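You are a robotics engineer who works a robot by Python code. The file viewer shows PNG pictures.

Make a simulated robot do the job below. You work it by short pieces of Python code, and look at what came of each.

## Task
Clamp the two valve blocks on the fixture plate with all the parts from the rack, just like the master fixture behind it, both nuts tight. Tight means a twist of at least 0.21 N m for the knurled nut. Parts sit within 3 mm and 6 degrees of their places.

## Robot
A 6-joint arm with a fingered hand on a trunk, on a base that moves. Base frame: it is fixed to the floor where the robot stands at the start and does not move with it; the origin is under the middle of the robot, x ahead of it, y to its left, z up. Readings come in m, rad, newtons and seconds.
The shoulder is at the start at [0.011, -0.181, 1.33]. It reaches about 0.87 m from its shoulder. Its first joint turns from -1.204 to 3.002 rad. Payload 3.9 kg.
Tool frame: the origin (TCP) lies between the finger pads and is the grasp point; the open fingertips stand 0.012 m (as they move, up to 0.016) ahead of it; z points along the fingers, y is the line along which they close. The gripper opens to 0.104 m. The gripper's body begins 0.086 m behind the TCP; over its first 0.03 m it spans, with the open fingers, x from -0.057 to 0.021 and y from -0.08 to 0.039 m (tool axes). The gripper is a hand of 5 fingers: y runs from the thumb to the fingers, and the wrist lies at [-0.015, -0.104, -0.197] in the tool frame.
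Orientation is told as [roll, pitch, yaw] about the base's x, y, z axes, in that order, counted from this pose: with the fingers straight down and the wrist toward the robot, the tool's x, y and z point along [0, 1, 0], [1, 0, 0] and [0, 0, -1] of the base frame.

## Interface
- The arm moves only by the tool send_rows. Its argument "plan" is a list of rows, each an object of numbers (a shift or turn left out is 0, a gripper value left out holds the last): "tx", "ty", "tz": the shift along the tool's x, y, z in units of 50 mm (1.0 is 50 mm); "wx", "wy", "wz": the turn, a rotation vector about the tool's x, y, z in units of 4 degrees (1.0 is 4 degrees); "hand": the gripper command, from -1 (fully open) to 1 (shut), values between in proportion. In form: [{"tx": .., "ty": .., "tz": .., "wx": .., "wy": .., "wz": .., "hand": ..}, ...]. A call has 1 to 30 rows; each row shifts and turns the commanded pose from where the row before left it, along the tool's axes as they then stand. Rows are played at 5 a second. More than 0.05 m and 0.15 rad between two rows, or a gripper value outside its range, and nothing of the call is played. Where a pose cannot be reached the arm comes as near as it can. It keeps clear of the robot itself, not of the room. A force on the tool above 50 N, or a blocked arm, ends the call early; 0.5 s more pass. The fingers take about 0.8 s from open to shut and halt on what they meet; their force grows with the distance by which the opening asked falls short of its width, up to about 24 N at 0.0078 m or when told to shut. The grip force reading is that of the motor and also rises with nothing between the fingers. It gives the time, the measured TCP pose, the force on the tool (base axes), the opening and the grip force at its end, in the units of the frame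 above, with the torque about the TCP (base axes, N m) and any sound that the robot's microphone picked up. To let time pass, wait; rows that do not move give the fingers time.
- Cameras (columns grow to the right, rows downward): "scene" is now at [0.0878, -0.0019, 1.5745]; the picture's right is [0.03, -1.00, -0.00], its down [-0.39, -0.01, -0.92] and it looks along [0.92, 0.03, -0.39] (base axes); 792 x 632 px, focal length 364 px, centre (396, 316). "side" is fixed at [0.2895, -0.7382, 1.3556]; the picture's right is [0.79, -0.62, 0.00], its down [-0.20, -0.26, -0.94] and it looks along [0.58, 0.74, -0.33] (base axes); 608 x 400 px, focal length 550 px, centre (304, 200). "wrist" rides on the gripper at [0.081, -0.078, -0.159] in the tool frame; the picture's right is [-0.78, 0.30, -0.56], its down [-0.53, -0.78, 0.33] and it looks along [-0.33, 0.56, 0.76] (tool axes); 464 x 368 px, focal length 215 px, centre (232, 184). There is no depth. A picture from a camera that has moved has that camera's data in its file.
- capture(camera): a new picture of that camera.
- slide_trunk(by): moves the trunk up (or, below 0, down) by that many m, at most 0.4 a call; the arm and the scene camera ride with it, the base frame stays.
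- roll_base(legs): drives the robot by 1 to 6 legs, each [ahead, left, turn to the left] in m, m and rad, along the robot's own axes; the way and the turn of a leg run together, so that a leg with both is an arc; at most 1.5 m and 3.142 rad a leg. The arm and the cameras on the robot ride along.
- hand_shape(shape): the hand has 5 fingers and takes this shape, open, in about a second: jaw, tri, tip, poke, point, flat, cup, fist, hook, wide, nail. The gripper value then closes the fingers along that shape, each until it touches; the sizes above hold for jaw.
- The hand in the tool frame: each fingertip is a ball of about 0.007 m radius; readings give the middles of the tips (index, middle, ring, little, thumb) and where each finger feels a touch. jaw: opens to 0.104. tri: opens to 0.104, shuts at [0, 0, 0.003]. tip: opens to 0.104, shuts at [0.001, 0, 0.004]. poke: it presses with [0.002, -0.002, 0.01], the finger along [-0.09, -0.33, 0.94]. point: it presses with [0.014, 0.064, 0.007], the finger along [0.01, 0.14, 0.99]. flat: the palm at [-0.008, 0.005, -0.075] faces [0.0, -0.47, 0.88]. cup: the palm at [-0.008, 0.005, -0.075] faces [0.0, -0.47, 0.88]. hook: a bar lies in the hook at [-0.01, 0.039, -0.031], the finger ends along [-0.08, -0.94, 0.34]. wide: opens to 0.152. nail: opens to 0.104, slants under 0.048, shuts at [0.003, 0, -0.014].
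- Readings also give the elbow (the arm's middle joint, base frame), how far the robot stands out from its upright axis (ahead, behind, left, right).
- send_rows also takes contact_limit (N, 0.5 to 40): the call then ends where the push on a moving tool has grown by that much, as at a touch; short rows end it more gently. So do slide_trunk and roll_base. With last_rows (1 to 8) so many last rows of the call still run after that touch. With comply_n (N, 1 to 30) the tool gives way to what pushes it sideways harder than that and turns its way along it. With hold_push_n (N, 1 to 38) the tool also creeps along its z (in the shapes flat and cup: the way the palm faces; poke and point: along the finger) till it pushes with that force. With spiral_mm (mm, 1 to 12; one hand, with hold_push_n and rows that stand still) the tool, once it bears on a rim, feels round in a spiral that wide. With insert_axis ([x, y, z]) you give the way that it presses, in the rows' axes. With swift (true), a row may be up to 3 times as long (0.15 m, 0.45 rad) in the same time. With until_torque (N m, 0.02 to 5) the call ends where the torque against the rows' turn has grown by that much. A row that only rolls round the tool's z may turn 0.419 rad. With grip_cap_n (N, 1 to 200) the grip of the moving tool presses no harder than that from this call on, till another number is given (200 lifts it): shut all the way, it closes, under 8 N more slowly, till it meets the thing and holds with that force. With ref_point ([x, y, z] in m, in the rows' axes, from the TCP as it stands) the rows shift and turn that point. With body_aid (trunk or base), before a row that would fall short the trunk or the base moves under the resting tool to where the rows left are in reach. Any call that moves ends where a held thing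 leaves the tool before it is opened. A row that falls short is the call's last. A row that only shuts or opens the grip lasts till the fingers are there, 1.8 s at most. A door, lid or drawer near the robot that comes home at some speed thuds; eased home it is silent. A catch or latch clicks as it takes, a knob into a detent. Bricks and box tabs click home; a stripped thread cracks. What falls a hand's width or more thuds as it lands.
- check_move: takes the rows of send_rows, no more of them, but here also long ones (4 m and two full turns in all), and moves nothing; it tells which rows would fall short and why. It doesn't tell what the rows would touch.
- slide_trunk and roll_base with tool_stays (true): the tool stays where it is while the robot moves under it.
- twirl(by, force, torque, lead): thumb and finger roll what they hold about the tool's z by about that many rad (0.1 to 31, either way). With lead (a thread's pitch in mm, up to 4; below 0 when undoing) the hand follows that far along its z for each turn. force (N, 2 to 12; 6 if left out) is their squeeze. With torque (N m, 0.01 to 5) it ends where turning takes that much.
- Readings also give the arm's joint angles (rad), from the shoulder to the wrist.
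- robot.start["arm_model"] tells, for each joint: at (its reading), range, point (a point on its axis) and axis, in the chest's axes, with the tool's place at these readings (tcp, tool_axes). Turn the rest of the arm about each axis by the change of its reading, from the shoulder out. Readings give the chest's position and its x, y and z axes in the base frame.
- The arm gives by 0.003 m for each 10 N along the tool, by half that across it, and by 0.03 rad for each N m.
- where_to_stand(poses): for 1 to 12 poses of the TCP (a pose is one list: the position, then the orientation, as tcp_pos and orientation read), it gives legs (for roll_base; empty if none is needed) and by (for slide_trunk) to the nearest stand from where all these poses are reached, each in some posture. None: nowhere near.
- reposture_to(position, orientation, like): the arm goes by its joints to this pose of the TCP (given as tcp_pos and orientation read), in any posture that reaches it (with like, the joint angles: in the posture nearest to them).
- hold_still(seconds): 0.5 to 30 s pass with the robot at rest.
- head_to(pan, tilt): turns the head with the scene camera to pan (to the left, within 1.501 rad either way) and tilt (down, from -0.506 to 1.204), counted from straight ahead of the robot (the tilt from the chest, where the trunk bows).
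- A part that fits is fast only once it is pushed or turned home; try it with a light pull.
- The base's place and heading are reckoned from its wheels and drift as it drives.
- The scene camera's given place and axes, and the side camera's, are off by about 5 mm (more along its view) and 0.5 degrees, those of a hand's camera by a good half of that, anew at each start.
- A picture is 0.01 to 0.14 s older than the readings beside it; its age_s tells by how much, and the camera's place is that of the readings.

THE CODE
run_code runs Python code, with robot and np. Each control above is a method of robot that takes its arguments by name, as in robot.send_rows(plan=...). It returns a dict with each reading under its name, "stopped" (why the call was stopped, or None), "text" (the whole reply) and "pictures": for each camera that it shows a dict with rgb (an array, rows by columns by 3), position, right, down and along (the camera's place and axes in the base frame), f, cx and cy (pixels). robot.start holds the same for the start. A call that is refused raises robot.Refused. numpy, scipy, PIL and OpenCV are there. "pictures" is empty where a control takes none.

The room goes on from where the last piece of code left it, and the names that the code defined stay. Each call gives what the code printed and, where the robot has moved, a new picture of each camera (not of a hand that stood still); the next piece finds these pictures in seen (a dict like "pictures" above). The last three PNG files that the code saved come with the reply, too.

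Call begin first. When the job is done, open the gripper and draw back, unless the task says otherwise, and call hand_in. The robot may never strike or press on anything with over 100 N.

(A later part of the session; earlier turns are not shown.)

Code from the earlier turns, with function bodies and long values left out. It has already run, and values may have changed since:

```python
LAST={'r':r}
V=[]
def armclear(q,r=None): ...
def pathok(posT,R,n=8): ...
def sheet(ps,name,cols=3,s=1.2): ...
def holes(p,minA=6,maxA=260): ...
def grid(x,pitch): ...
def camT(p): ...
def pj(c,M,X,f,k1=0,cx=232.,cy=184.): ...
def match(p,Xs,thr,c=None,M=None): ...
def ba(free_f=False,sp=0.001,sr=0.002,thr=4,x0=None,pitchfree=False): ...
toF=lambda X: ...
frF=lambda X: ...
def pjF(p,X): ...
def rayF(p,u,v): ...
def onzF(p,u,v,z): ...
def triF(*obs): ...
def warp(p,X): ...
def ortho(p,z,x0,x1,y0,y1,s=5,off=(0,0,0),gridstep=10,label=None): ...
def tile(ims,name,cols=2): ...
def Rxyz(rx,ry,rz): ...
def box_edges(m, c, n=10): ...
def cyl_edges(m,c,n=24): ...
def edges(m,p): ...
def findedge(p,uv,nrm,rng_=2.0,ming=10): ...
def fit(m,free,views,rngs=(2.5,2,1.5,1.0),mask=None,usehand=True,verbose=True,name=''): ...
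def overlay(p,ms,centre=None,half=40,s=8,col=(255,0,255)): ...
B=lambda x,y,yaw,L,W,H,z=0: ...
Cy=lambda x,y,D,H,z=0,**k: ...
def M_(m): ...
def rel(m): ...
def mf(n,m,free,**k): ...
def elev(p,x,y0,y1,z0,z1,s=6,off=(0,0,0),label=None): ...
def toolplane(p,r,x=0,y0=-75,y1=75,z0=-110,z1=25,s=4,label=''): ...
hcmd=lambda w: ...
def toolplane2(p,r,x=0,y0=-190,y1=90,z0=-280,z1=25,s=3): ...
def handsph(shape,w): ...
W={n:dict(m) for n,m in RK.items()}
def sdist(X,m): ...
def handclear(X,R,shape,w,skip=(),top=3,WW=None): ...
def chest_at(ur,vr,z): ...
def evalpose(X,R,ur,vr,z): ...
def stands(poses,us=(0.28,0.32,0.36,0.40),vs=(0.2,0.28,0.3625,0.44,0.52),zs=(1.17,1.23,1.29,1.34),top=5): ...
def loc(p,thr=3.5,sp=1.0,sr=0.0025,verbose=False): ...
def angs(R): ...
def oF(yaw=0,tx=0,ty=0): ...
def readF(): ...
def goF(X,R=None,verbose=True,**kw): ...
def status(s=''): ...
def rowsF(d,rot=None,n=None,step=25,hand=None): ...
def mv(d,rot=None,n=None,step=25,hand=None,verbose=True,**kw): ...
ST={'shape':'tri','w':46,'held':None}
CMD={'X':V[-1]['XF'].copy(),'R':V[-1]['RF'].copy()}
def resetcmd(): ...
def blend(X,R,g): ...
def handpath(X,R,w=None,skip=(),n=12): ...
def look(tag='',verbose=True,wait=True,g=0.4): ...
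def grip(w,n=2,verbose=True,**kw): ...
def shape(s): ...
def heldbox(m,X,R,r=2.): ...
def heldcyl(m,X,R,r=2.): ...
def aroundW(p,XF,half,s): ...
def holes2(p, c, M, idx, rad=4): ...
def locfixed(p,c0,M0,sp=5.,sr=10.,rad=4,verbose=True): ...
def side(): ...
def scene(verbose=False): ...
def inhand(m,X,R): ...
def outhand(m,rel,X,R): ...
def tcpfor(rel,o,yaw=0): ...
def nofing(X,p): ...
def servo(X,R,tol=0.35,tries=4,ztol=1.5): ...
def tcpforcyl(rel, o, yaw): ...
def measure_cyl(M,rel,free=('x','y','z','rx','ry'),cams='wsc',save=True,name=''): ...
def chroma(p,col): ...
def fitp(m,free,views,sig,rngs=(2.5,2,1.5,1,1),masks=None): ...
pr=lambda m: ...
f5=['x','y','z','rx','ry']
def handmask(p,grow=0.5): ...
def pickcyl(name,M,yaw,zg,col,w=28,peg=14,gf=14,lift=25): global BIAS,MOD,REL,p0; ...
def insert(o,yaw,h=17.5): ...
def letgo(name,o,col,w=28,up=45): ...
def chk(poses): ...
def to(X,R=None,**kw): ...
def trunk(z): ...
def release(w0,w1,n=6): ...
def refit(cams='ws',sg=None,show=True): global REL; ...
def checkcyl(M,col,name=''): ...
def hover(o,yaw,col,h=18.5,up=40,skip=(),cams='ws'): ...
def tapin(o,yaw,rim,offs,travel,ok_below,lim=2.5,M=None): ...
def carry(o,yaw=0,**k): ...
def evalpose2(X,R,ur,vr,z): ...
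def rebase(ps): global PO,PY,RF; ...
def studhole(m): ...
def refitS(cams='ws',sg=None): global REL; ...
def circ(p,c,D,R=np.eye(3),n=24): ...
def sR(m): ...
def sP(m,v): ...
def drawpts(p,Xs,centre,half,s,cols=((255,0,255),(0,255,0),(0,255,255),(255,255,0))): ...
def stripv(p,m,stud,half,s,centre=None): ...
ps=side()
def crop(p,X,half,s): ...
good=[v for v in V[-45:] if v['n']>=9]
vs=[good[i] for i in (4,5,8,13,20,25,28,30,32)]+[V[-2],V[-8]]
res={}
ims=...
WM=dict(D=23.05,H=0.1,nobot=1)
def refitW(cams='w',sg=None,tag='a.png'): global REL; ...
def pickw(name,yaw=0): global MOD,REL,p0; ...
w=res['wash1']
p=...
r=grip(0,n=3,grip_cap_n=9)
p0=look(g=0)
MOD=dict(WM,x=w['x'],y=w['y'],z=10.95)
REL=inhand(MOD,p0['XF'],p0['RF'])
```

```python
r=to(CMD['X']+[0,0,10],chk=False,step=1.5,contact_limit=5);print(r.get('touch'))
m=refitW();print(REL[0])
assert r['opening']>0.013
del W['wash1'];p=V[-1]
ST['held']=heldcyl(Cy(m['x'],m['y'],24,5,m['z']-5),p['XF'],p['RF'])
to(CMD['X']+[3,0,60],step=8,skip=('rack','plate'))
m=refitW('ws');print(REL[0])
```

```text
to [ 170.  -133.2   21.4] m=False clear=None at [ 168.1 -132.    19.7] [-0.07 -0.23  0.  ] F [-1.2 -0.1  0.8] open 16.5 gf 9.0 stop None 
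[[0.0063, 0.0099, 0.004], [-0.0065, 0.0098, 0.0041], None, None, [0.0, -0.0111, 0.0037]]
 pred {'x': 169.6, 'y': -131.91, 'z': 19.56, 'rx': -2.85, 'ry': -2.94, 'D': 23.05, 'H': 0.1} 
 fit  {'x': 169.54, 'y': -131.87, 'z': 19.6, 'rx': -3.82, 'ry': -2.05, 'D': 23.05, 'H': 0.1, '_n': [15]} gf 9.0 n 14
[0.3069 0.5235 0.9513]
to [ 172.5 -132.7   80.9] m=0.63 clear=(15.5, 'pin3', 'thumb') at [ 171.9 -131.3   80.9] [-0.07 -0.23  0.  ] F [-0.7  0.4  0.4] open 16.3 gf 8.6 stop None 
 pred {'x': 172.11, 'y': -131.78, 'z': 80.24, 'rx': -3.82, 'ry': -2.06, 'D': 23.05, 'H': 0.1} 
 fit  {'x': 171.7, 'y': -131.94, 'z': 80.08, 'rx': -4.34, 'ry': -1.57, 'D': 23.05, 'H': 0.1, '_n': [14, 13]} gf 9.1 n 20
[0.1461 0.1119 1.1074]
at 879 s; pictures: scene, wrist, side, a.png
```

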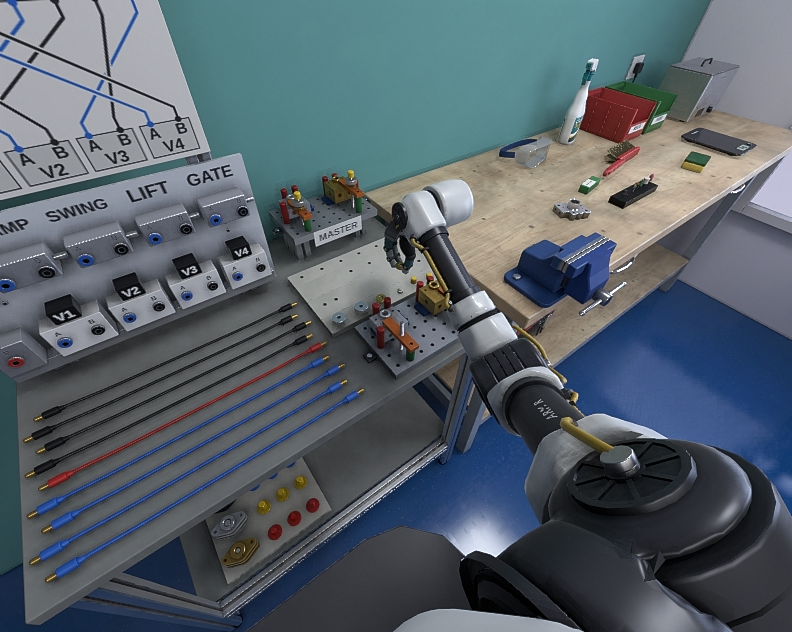

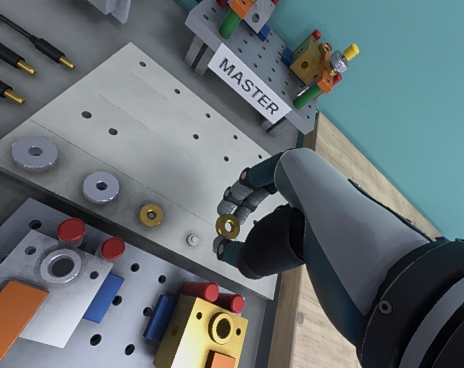

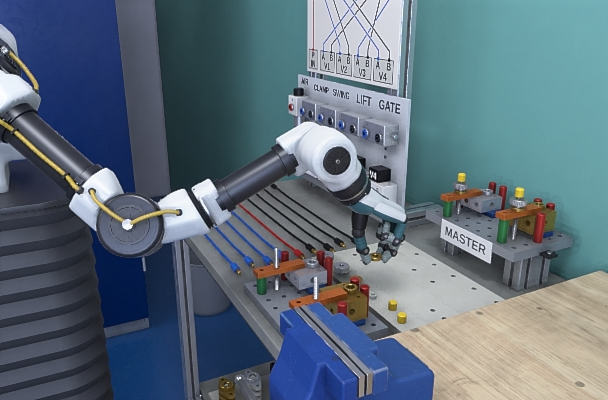

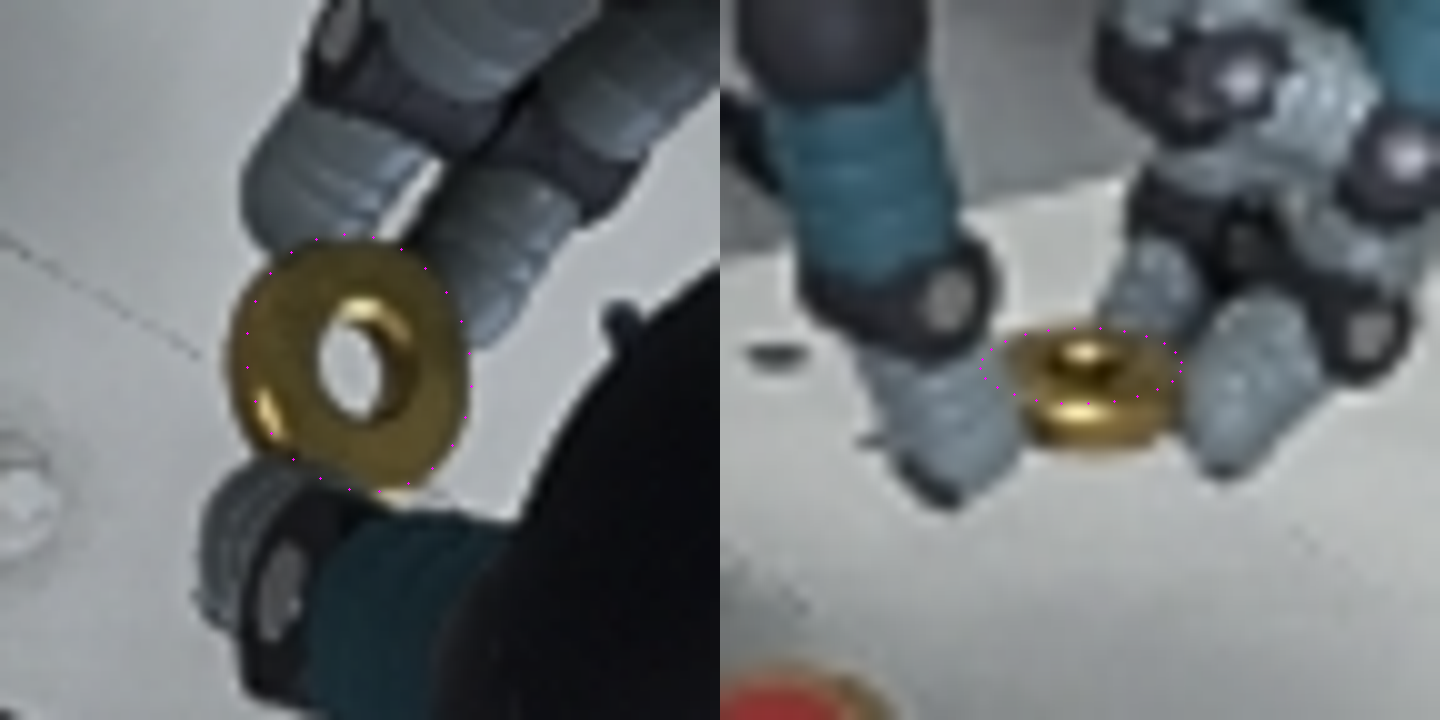

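```python
p=V[-1]
REL=(REL[0],p['RF'].T@np.eye(3))
to([170,-140,125],step=12,verbose=False)
trunk(1.335)
to([120,-160,130],oF(-45),step=15,verbose=False)
X,R=tcpforcyl(REL,[30,-180,103],-90);print(X,angs(R))
to(X+[0,0,18],R,step=15);look(verbose=False)
to(X,R,step=6,skip=('studR',))
p=servo(X,R,tol=0.3)
m=refitW('ws',sg=dict(x=2,y=2,z=1.0,rx=1.5,ry=1.5))
```

```text
trunk [0.4059, 0.422, 1.3356] None shift [-1.4 -0.5 -0.7]
[  29.8611 -179.8871  104.1082] [-90.    -0.05   0.37]
to [  29.9 -179.9  122.1] m=0.17 clear=(20.1, 'studR', 'middle') at [  29.9 -181.5  121.8] [-89.91  -0.     0.11] F [ 0.5  0.1 -0.2] open 16.2 gf 8.5 stop None 
to [  29.9 -179.9  104.1] m=0.17 clear=(36.5, 'strapR', 'index') at [  31.7 -179.7  103.2] [-89.91   0.11   0.17] F [ 0.3  0.5 -0.4] open 16.2 gf 9.5 stop None 
servo 2 err [ 0.05  0.25 -0.13] n 10 cmd-X [-0.03  0.01 -0.18]
 pred {'x': 30.03, 'y': -179.68, 'z': 102.87, 'rx': -0.02, 'ry': -0.1, 'D': 23.05, 'H': 0.1} 
 fit  {'x': 29.89, 'y': -180.22, 'z': 103.24, 'rx': 0.47, 'ry': -1.38, 'D': 23.05, 'H': 0.1, '_n': [16, 10]} gf 9.3 n 10
at 893 s; pictures: scene, wrist, side, a.png
```

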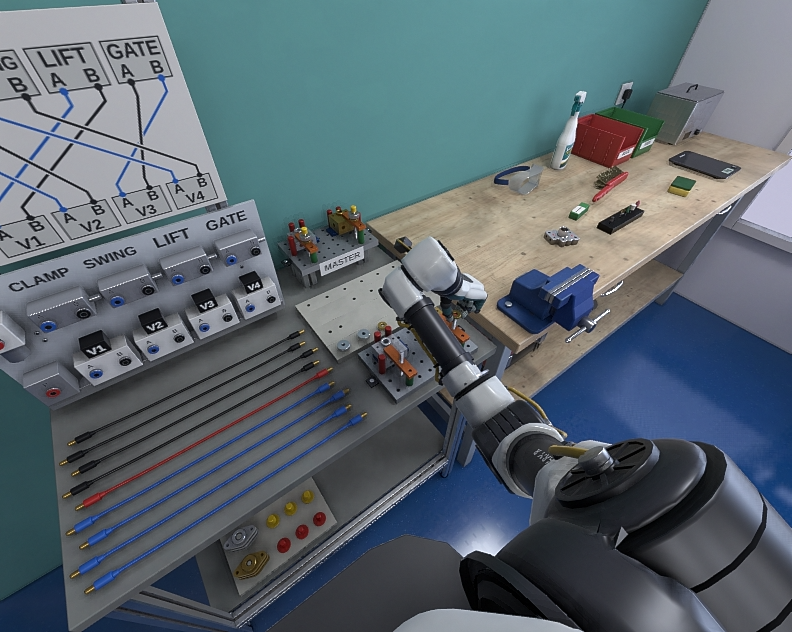

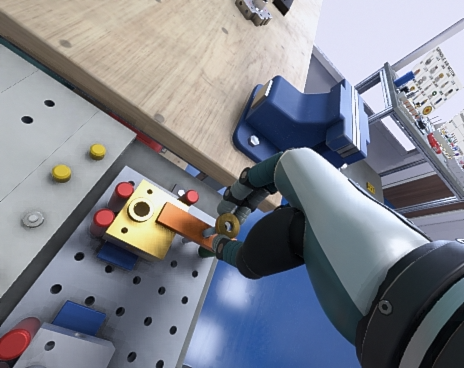

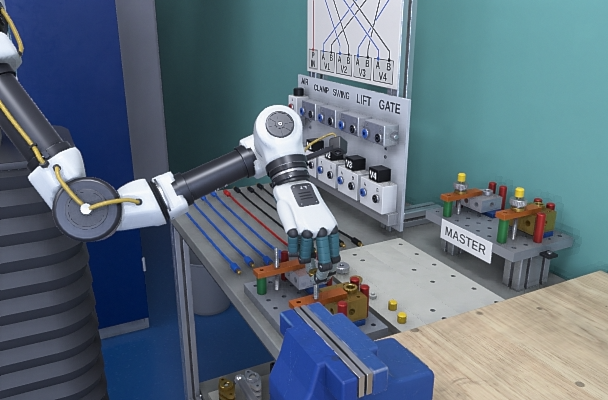

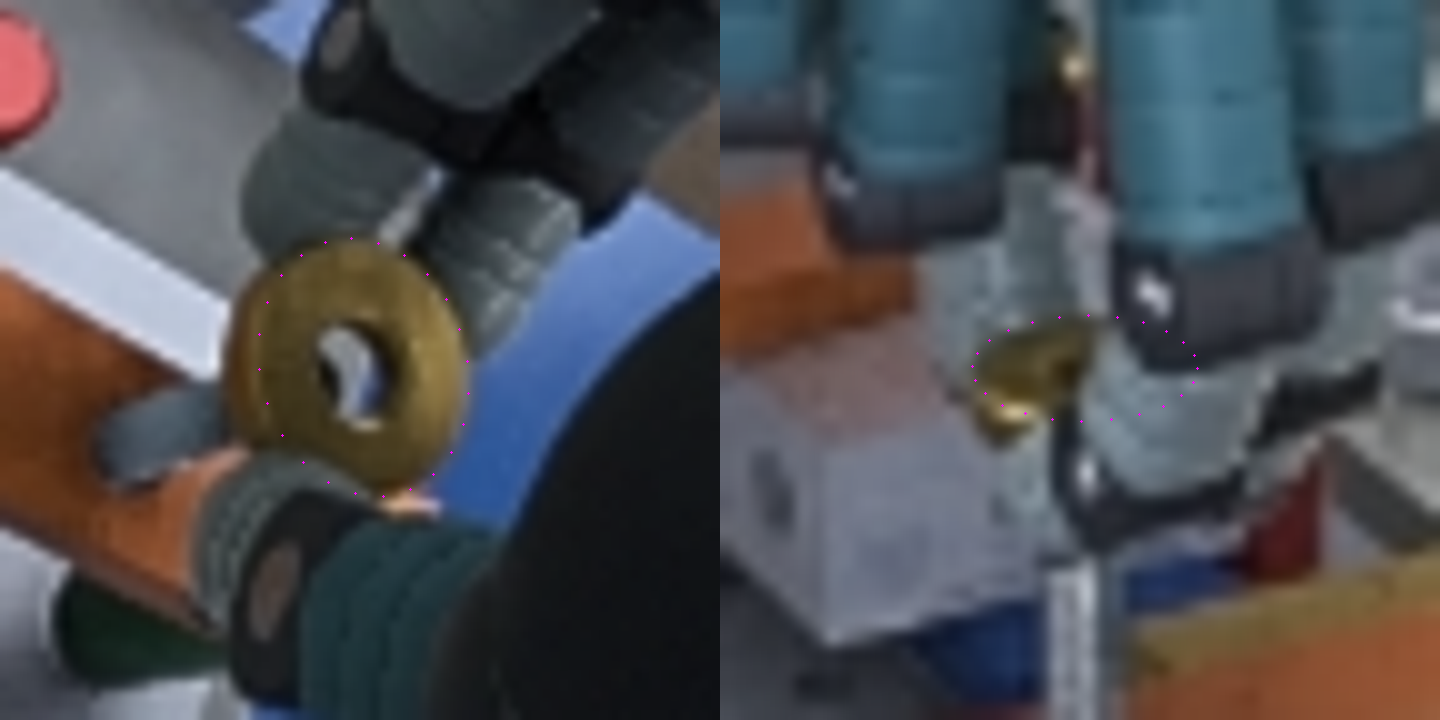

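```python
r=to(CMD['X']+[0,0,-16],chk=False,step=1.2,contact_limit=1.8)
m=refitW('w',sg=dict(x=2,y=2,z=1.0,rx=3,ry=3))
```

```text
to [  29.9 -179.7   87.9] m=False clear=None at [  32.3 -178.8   87.8] [-89.91   0.17   0.23] F [ 0.3  0.7 -0.1] open 16.4 gf 8.7 stop None 
 pred {'x': 29.68, 'y': -180.38, 'z': 88.16, 'rx': 0.53, 'ry': -1.45, 'D': 23.05, 'H': 0.1} 
 fit  {'x': 30.02, 'y': -179.78, 'z': 88.29, 'rx': -2.84, 'ry': 1.02, 'D': 23.05, 'H': 0.1, '_n': [14]} gf 9.3 n 10
at 896 s; pictures: scene, wrist, side, a.png
```

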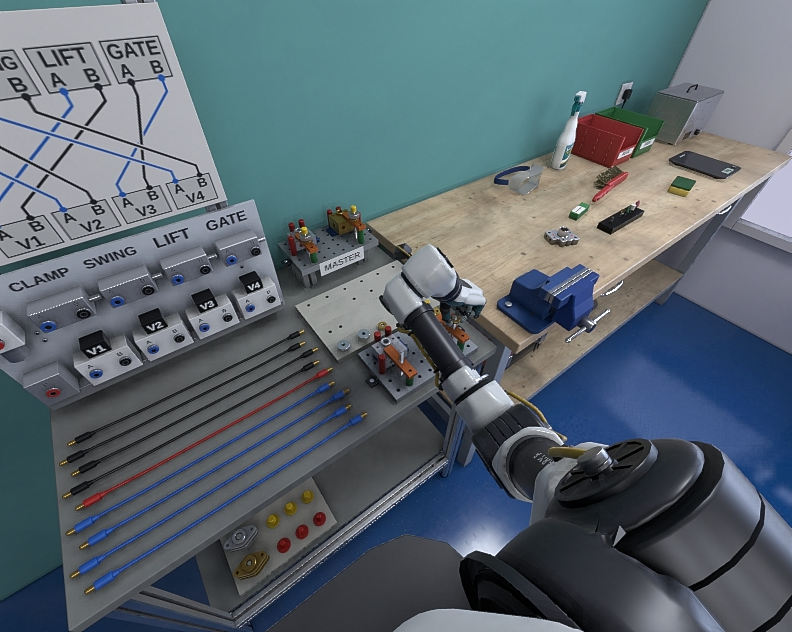

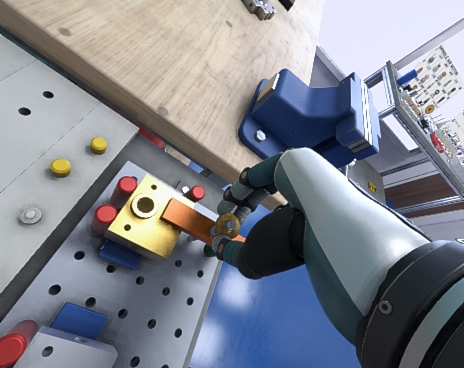

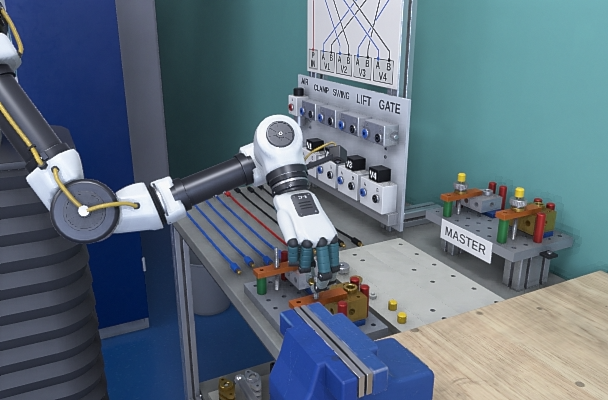

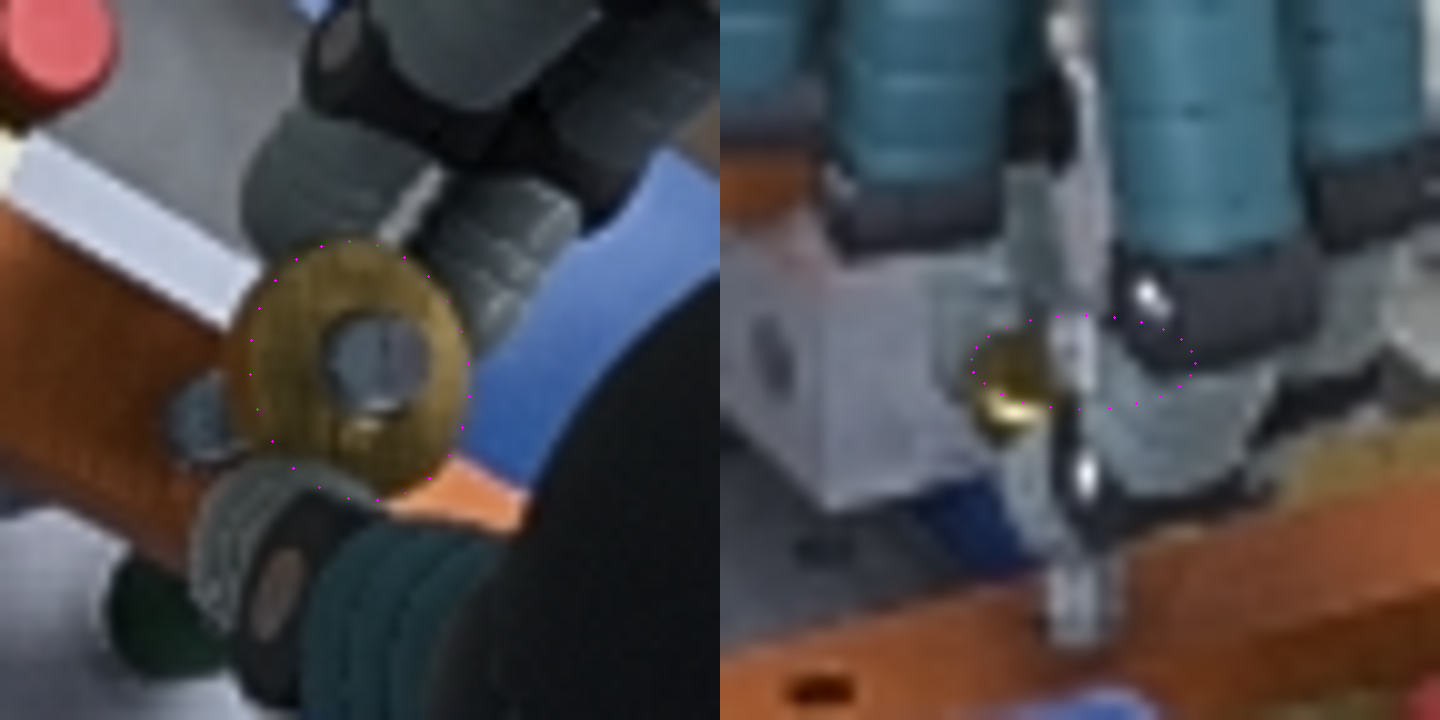

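```python
r=to(CMD['X']+[0,0,-(m['z']-65.0)],chk=False,step=1.6,contact_limit=2.0);print(r.get('touch'))
m=refitW('w',sg=dict(x=2,y=2,z=1.0,rx=3,ry=3),tag='b.png')
assert m['z']<70
release(16,34)
r=to(CMD['X']+[0,0,50],chk=False,step=6,contact_limit=5)
p=look();ps=side()
m=fitp(dict(WM,x=30,y=-180,z=63),['x','y','z'],[p,ps],dict(x=2,y=2,z=2),masks=handmask(p));print(pr(m))
W['washR']=Cy(30,-180,24,5,58)
tile([overlay(p,[m],half=36,s=10),overlay(ps,[m],half=24,s=15)],'a.png',2)
```

```text
to [  30.  -179.7   65. ] m=False clear=None at [  30.  -180.8   68. ] [-89.91   0.17   0.11] F [0.2 1.3 0.6] open 16.7 gf 9.1 stop stopped in row 15: the force on the tool changed by as much as was asked; the commanded pose now lies on the row's line, as far along as the tool got 
[[0.006, 0.0101, 0.004], [-0.0058, 0.0097, 0.0046], None, None, [0.0002, -0.0104, 0.003]]
 pred {'x': 29.77, 'y': -180.56, 'z': 68.3, 'rx': -2.89, 'ry': 1.11, 'D': 23.05, 'H': 0.1} 
 fit  {'x': 29.96, 'y': -180.15, 'z': 68.43, 'rx': -1.93, 'ry': 3.64, 'D': 23.05, 'H': 0.1, '_n': [12]} gf 8.9 n 10
release at [  29.9 -181.1   68.1] [-89.91   0.06   0.11] F [-0.   0.1 -0. ] open 33.1 gf 0.0 stop None 
to [  29.8 -180.7  118.4] m=False clear=None at [  30.1 -181.   118.2] [-89.91   0.06   0.11] F [ 0.2 -0.2 -0.2] open 33.0 gf 0.0 stop None 
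loc n 12 e 0.04 corr [-0.9  0.2  0.2  0.9  0.7 -0.8] tcpF [  30.16 -180.34  119.31] ang [-90.07  -0.03   0.2 ]
{'x': 29.89, 'y': -180.78, 'z': 63.52, 'D': 23.05, 'H': 0.1, '_n': [22, 23]}
at 906 s; pictures: scene, wrist, side, b.png, a.png
```

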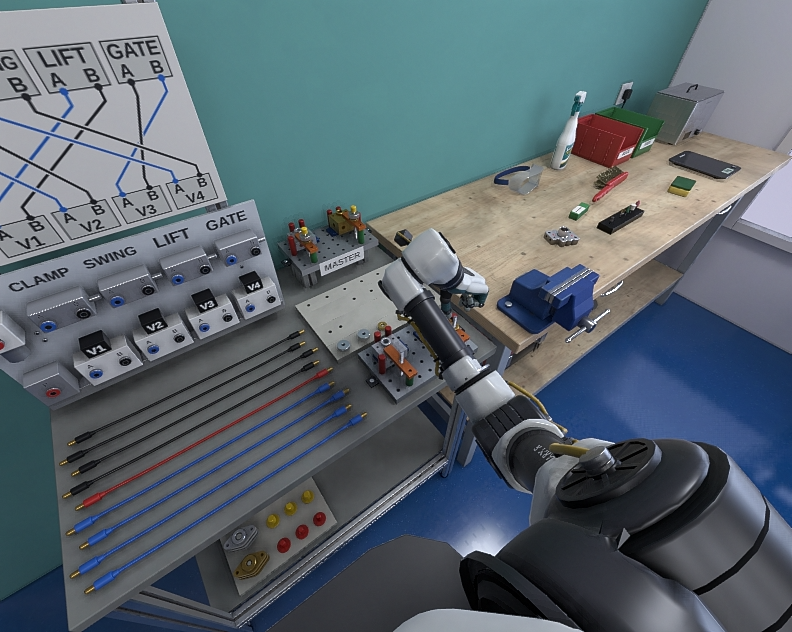

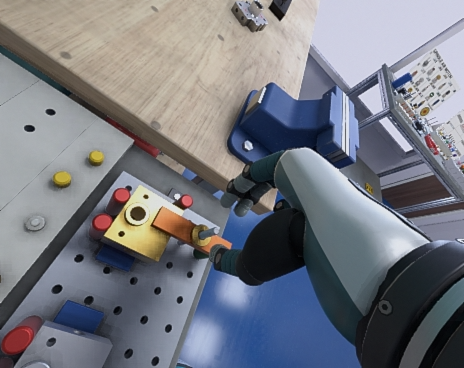

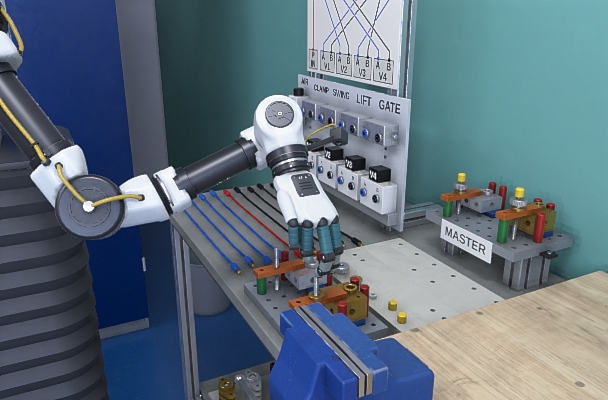

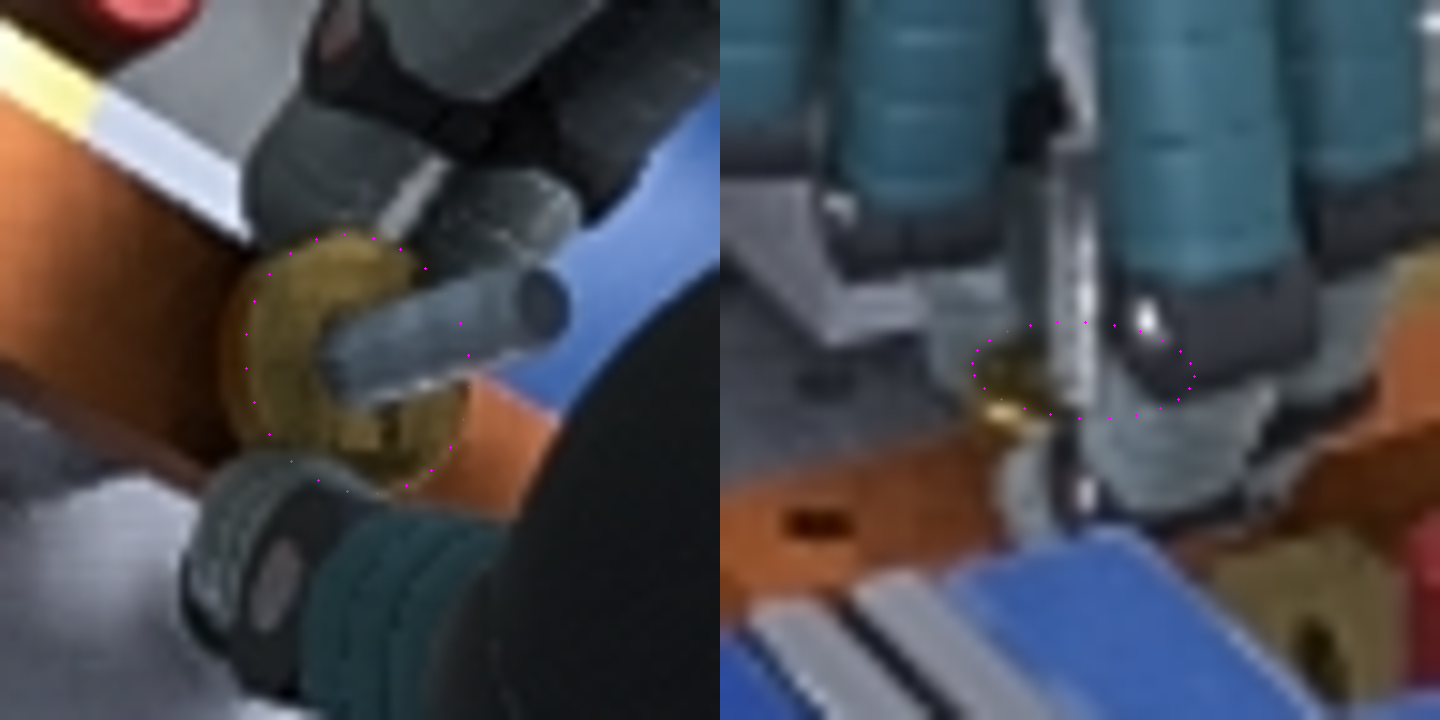

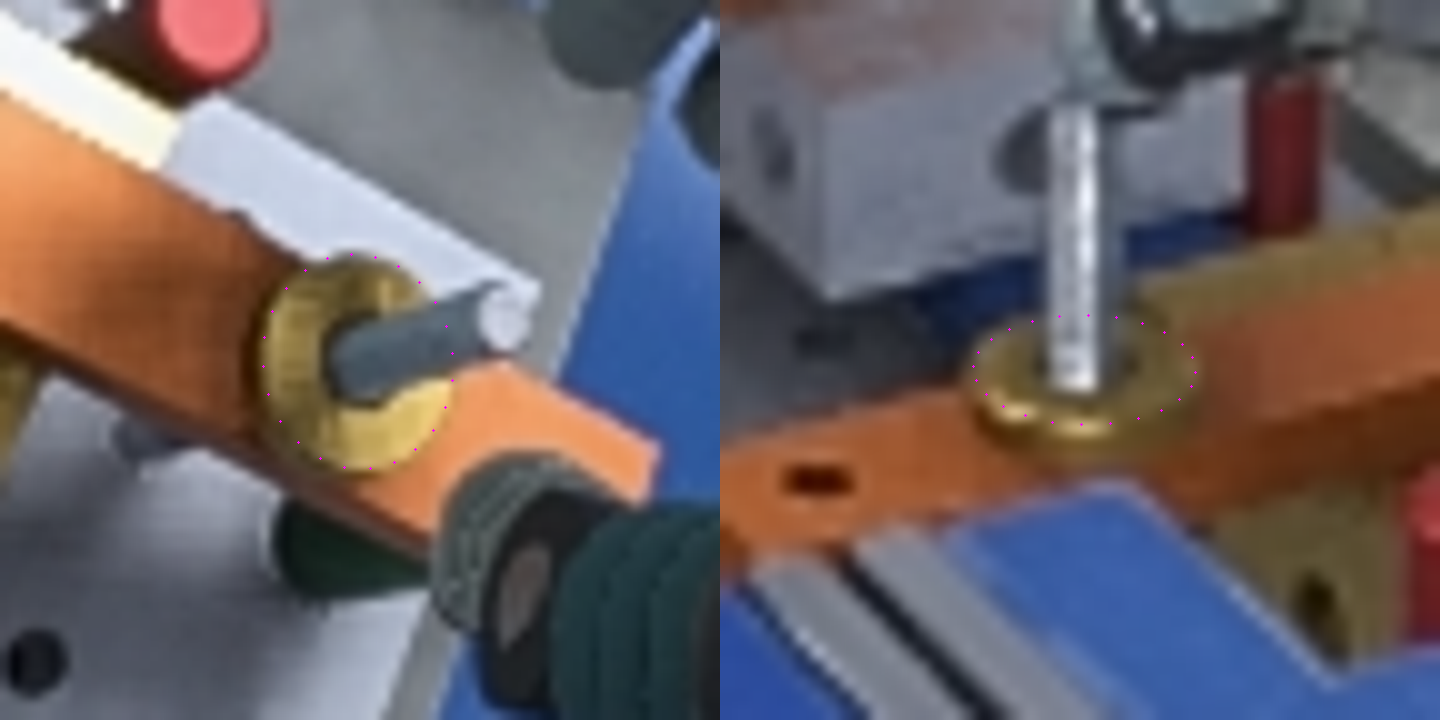

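```python
to([120,-150,130],oF(-45),step=15,verbose=False)
to([175,-85,100],oF(0),step=15,verbose=False)
trunk(1.26)
def pickw(name,yaw=0):
    global MOD,REL,p0
    w=res[name];R=oF(yaw);X=np.array([w['x'],w['y'],12.3])
    print(handclear(X,R,'tri',35,skip=('rack',),top=4))
    to(X+[0,0,22],R,w=35,step=12,verbose=False);servo(X+[0,0,22],R,tol=0.8,tries=2)
    to(X+[0,0,3],R,step=6,skip=('rack',name),verbose=False);servo(X+[0,0,3],R,tol=0.5)
    r=to(X,R,chk=False,step=1.5,contact_limit=3);print(r.get('touch'))
    p=look(g=0)
    if p['XF'][2]>12.9: to(CMD['X']+[w['x']-p['XF'][0],w['y']-p['XF'][1],12.4-p['XF'][2]],chk=False,n=1,tail=2);p=look(g=0)
    r=grip(0,n=3,grip_cap_n=9);print(r.get('touch'))
    p0=look(g=0)
    MOD=dict(WM,x=w['x'],y=w['y'],z=10.95);REL=inhand(MOD,p0['XF'],p0['RF']);print(REL[0])
    m=refitW();print(REL[0])
pickw('wash0')
```

```text
trunk [0.4124, 0.4219, 1.2614] None shift [ 0.5  1.9 -1.5]
[(2.9, 'pin1', 'thumb'), (5.3, 'wash0', 'thumb'), (5.7, 'plate', 'thumb'), (17.9, 'alu', 'thumb')]
servo 0 err [ 0.38 -0.43  0.72] n 13 cmd-X [0.02 0.05 0.02]
servo 0 err [-0.12 -0.31  0.48] n 11 cmd-X [0.01 0.03 0.  ]
to [170.3 -77.5  12.3] m=False clear=None at [169.5 -77.3  12.4] [-0.07  0.17  0.23] F [-0.1 -0.2 -0.6] open 34.9 gf 0.1 stop None 
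None
loc n 13 e 0.10 corr [ 0.   1.   1.7 -3.2  2.3 -1.4] tcpF [170.34 -77.23  12.61] ang [-0.19  0.16  0.26]
grip at [169.4 -77.3  12.1] [-0.07  0.17  0.23] F [-0.1 -0.1  0.2] open 17.0 gf 6.7 stop None 
   tips [[8.6, 15.8, 3.9], [-7.8, 15.5, 3.6], [0.8, -16.9, 2.8]]
[[0.0059, 0.0121, 0.0041], [-0.0045, 0.0115, 0.0038], None, None, [0.0001, -0.0099, 0.0035]]
loc n 11 e 0.07 corr [-0.1  1.3  1.6 -4.6  1.9 -1.9] tcpF [170.2  -77.27  12.66] ang [-0.22  0.07  0.24]
[-0.1878  0.1184  1.7047]
 pred {'x': 170.28, 'y': -77.42, 'z': 10.98, 'rx': -0.0, 'ry': -0.01, 'D': 23.05, 'H': 0.1} 
 fit  {'x': 171.21, 'y': -76.7, 'z': 11.2, 'rx': 0.17, 'ry': -3.89, 'D': 23.05, 'H': 0.1, '_n': [15]} gf 6.3 n 11
[0.5352 1.0395 1.4835]
at 921 s; pictures: scene, wrist, side, a.png
```

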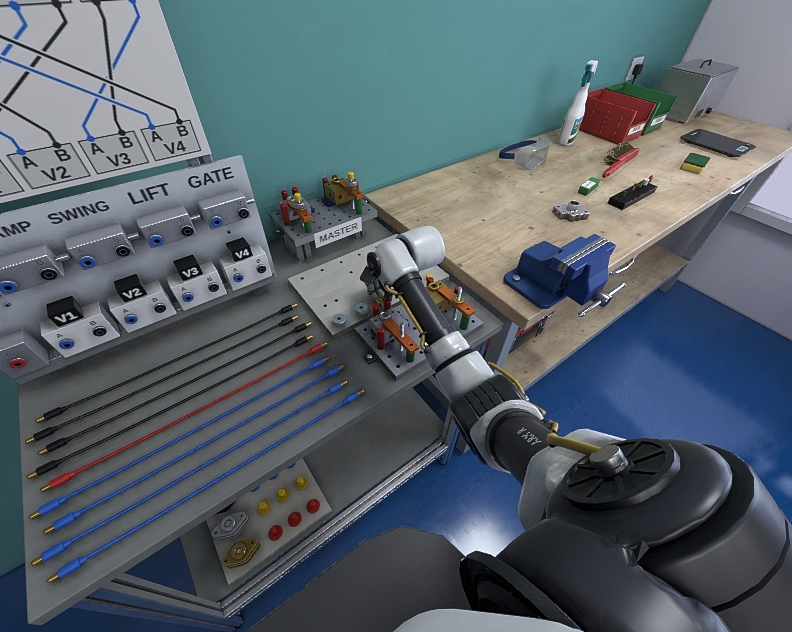

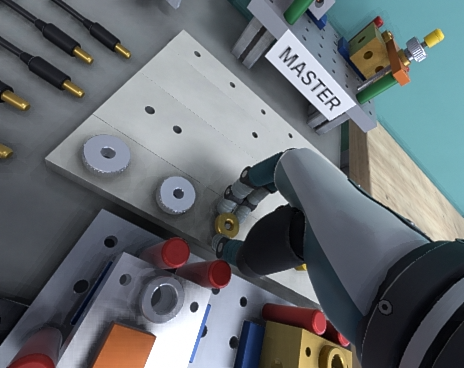

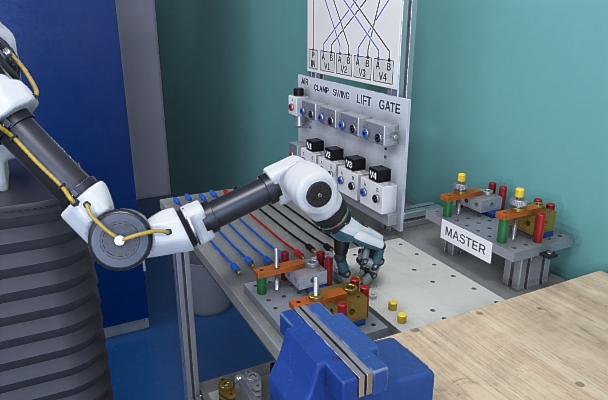

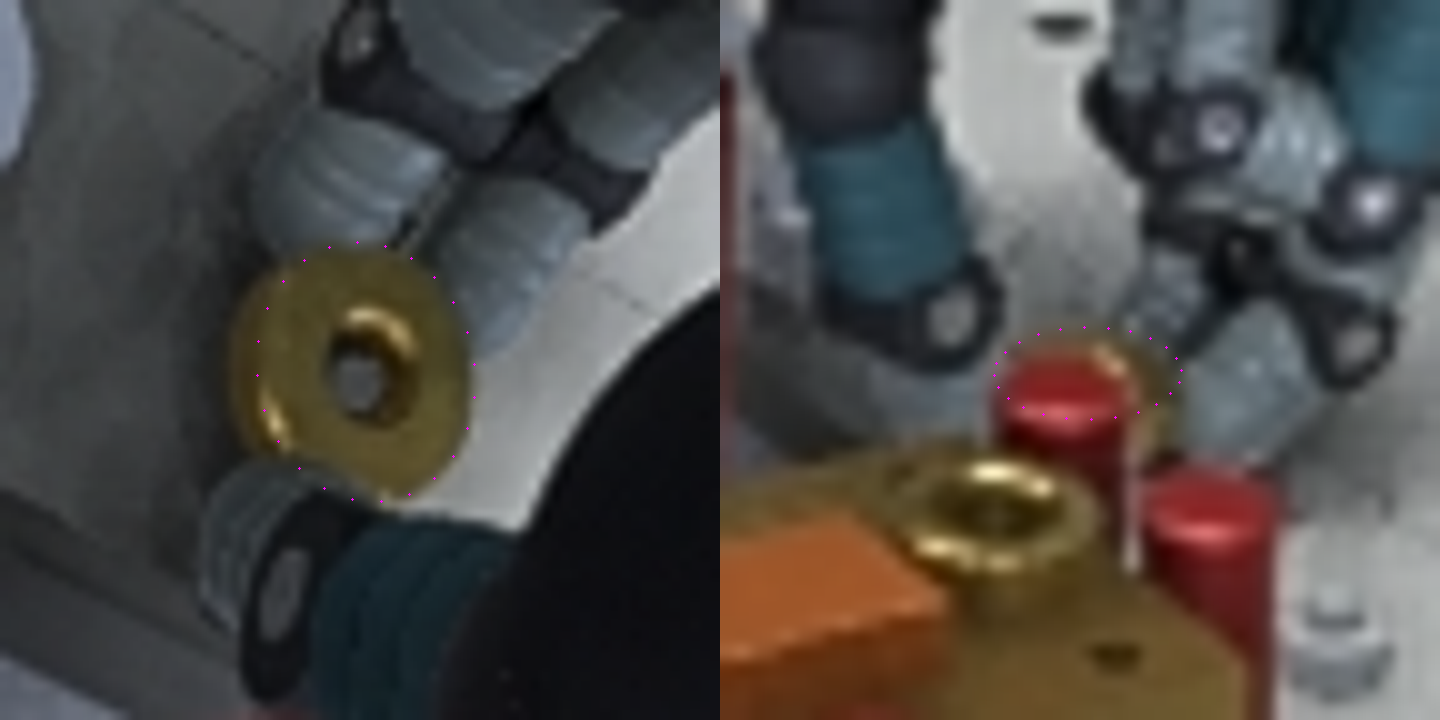

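```python
r=to(CMD['X']+[0,0,10],chk=False,step=1.5,contact_limit=5);print(r.get('touch'))
m=refitW();print(REL[0])
assert r['opening']>0.013
del W['wash0'];p=V[-1]
ST['held']=heldcyl(Cy(m['x'],m['y'],24,5,m['z']-5),p['XF'],p['RF'])
to(CMD['X']+[3,0,60],step=8,skip=('rack','plate'))
m=refitW('ws',tag='b.png');print(REL[0])
p=V[-1]
REL=(REL[0],p['RF'].T@np.eye(3))
to([170,-75,115],step=12,verbose=False)
trunk(1.335)
to([120,-50,120],oF(-45),step=15,verbose=False)
X,R=tcpforcyl(REL,[30,-30,91],-90);print(X,angs(R))
to(X+[0,0,18],R,step=15);look(verbose=False)
to(X,R,step=6,skip=('studL',))
p=servo(X,R,tol=0.3)
m=refitW('ws',sg=dict(x=2,y=2,z=1.0,rx=1.5,ry=1.5))
```

```text
to [170.2 -77.4  22.5] m=False clear=None at [169.1 -76.7  19.6] [-0.07  0.17  0.23] F [0.1 0.9 0. ] open 16.0 gf 6.3 stop None 
[[0.0061, 0.0119, 0.0039], [-0.0048, 0.0121, 0.0041], None, None, [-0.0002, -0.0098, 0.0031]]
 pred {'x': 171.56, 'y': -77.11, 'z': 19.76, 'rx': 0.29, 'ry': -3.93, 'D': 23.05, 'H': 0.1} 
 fit  {'x': 171.38, 'y': -76.71, 'z': 19.75, 'rx': -0.1, 'ry': -4.29, 'D': 23.05, 'H': 0.1, '_n': [11]} gf 6.3 n 11
[0.9347 0.8603 1.492 ]
to [173.2 -77.4  81.7] m=0.57 clear=(12.3, 'pin1', 'thumb') at [173.9 -77.5  80.2] [-0.07  0.17  0.17] F [ 0.5 -0.1 -1.2] open 16.0 gf 6.3 stop None 
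 pred {'x': 174.57, 'y': -75.37, 'z': 80.34, 'rx': -0.1, 'ry': -4.27, 'D': 23.05, 'H': 0.1} 
 fit  {'x': 175.01, 'y': -75.2, 'z': 79.98, 'rx': -1.16, 'ry': -3.98, 'D': 23.05, 'H': 0.1, '_n': [13, 13]} gf 7.1 n 17
[1.1051 1.3011 1.8497]
trunk [0.4055, 0.4211, 1.3328] None shift [-0.5 -0.9 -0. ]
[ 28.8887 -28.7056  92.8507] [-90.     0.21  -0.19]
to [ 28.9 -28.7 110.9] m=0.09 clear=(20.7, 'studL', 'index') at [ 28.5 -27.7 111.9] [-90.03   0.4    0.06] F [ 0.8  0.9 -0.4] open 15.6 gf 6.3 stop None 
to [ 28.9 -28.7  92.9] m=0.09 clear=(36.4, 'pin2', 'thumb') at [ 28.3 -29.4  94.7] [-89.91   0.4    0.06] F [-0.  -0.3 -0.1] open 15.6 gf 6.0 stop None 
servo 2 err [-0.21  0.1  -0.06] n 7 cmd-X [ 0.01  0.03 -0.26]
 pred {'x': 29.83, 'y': -30.02, 'z': 90.9, 'rx': 0.01, 'ry': -0.21, 'D': 23.05, 'H': 0.1} 
 fit  {'x': 28.35, 'y': -29.74, 'z': 89.9, 'rx': -0.19, 'ry': -0.29, 'D': 23.05, 'H': 0.1, '_n': [13, 8]} gf 6.1 n 7
at 939 s; pictures: scene, wrist, side, b.png, a.png
```

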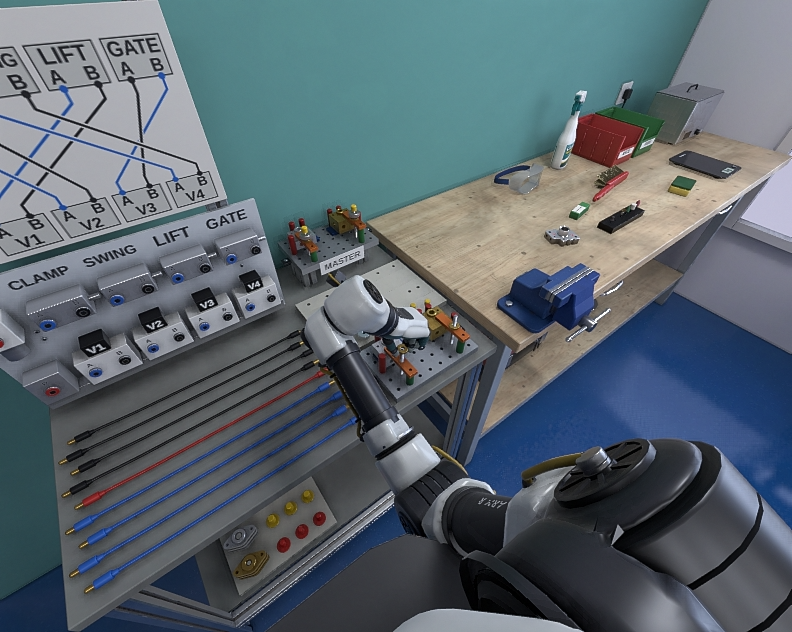

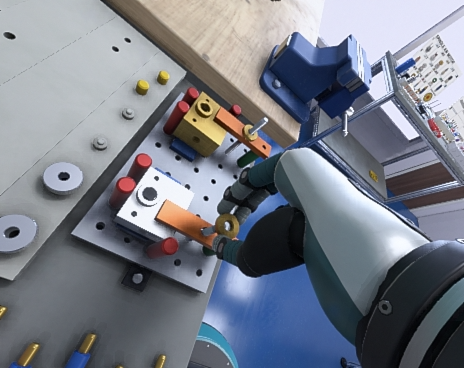

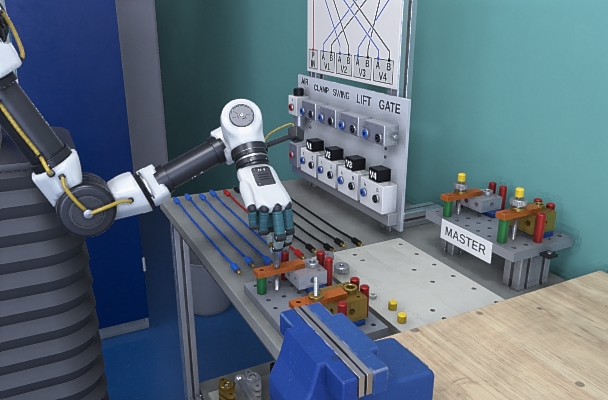

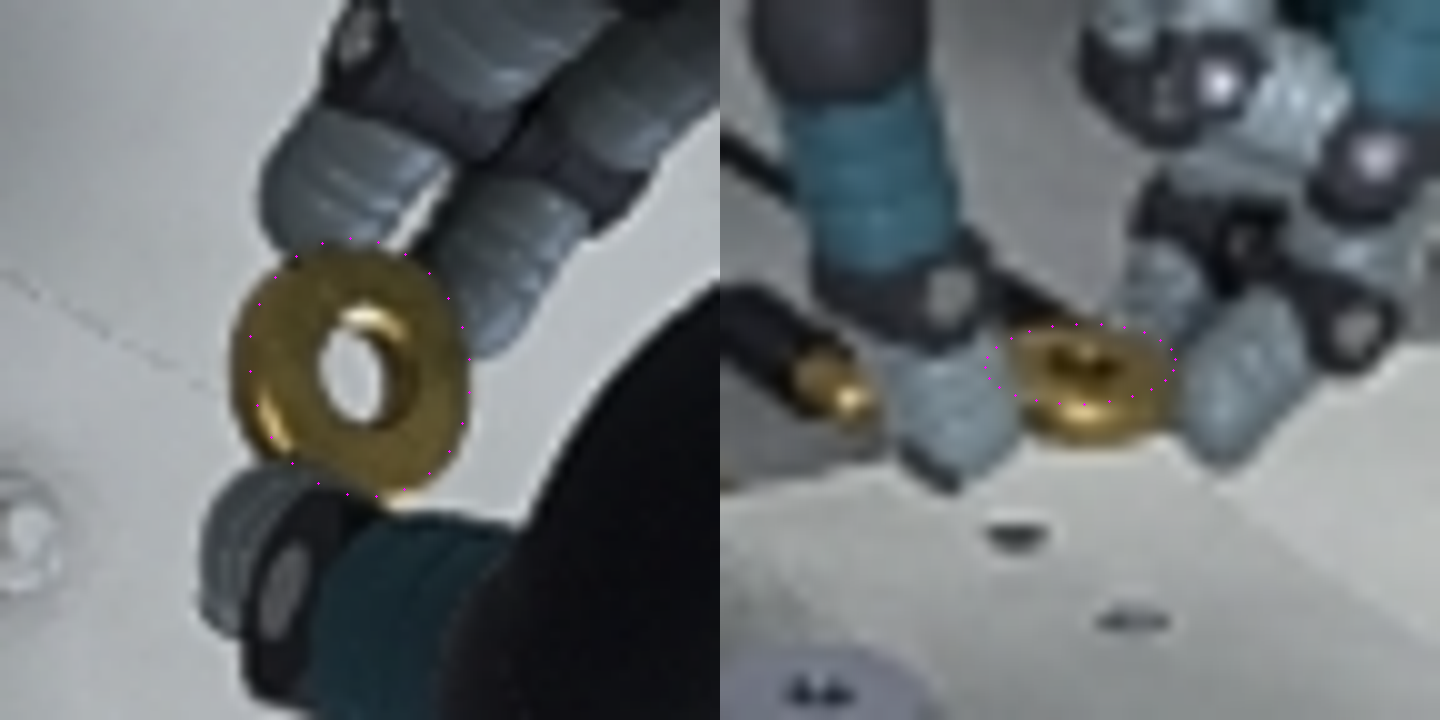

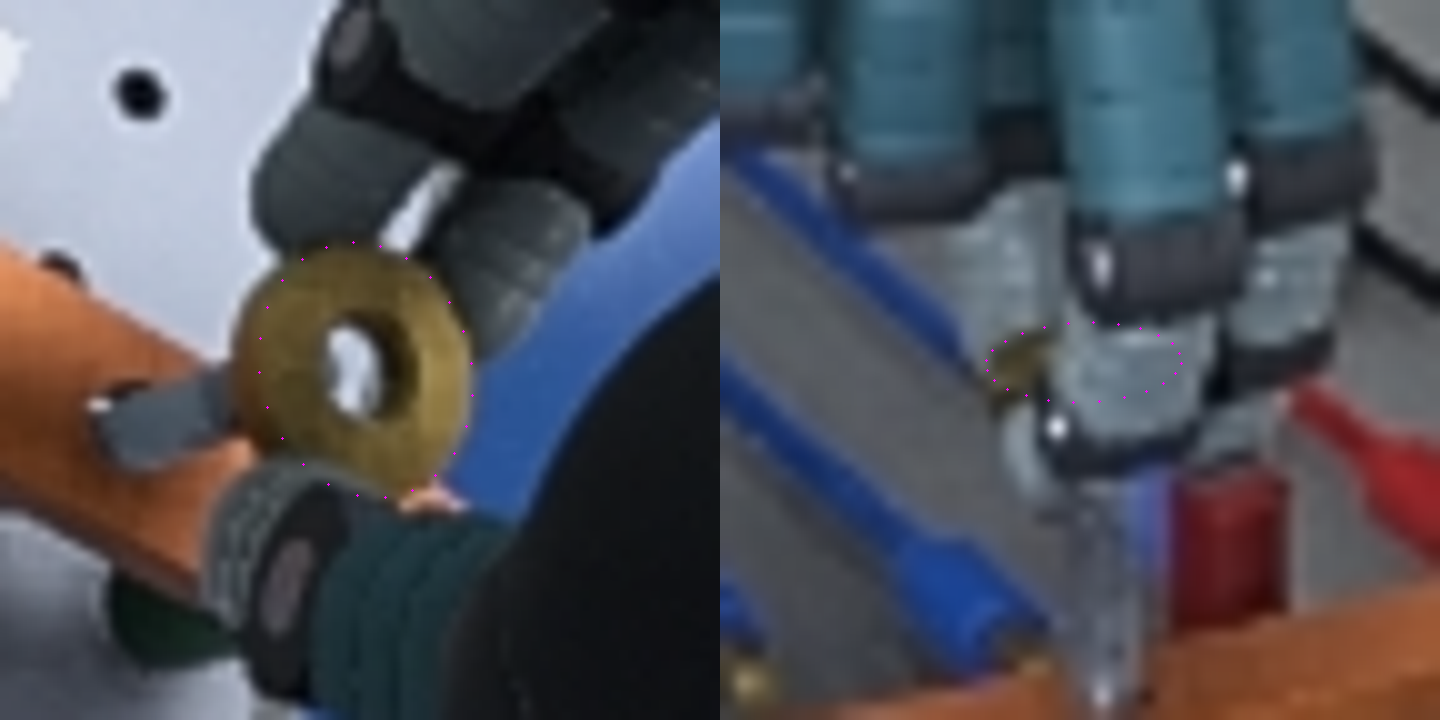

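```python
p=V[-1]
for zt in (1.0,1.5,2.0):
    m0=outhand(MOD,(np.array([0.4,0.5,zt]),p['RF'].T),p['XF'],p['RF'])
    m=fitp(m0,['x','y'],[p],dict(x=2,y=2),masks=handmask(p));print(zt,pr(m),inhand(m,p['XF'],p['RF'])[0])
REL=inhand(fitp(outhand(MOD,(np.array([0.4,0.5,1.4]),p['RF'].T),p['XF'],p['RF']),['x','y'],[p],dict(x=2,y=2),masks=handmask(p)),p['XF'],p['RF'])
X,R=tcpforcyl(REL,[30,-30,90.5],-90)
to(X,R,chk=False);p=servo(X,R,tol=0.3)
r=to(CMD['X']+[0,0,-15],chk=False,step=1.2,contact_limit=1.8)
m=refitW('w',sg=dict(x=2,y=2,z=1.0,rx=3,ry=3))
```

```text
1.0 {'x': 29.34, 'y': -28.76, 'z': 91.75, 'rx': 0.01, 'ry': -0.0, 'D': 23.05, 'H': 0.1, '_n': [15]} [0.6144 0.0355 1.0032]
1.5 {'x': 29.08, 'y': -29.02, 'z': 91.25, 'rx': 0.01, 'ry': -0.0, 'D': 23.05, 'H': 0.1, '_n': [15]} [0.356  0.2963 1.5004]
2.0 {'x': 28.89, 'y': -29.35, 'z': 90.75, 'rx': 0.01, 'ry': -0.0, 'D': 23.05, 'H': 0.1, '_n': [14]} [0.1565 0.636  1.9978]
to [ 29.6 -29.8  91.9] m=False clear=None at [ 29.1 -30.6  90.3] [-89.8    0.06  -0.29] F [-0.3 -0.7 -0.1] open 14.4 gf 6.5 stop None 
servo 0 err [0.12 0.   0.39] n 7 cmd-X [-0.07 -0.13 -0.24]
to [ 29.5 -29.9  76.7] m=False clear=None at [ 29.6 -29.6  76.1] [-89.8    0.06  -0.29] F [-0.1  0.6 -0.5] open 14.3 gf 6.1 stop None 
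 pred {'x': 29.66, 'y': -29.7, 'z': 74.88, 'rx': -0.05, 'ry': -0.02, 'D': 23.05, 'H': 0.1} 
 fit  {'x': 29.53, 'y': -29.47, 'z': 74.79, 'rx': -1.1, 'ry': -0.62, 'D': 23.05, 'H': 0.1, '_n': [15]} gf 6.5 n 6
at 943 s; pictures: scene, wrist, side, a.png
```

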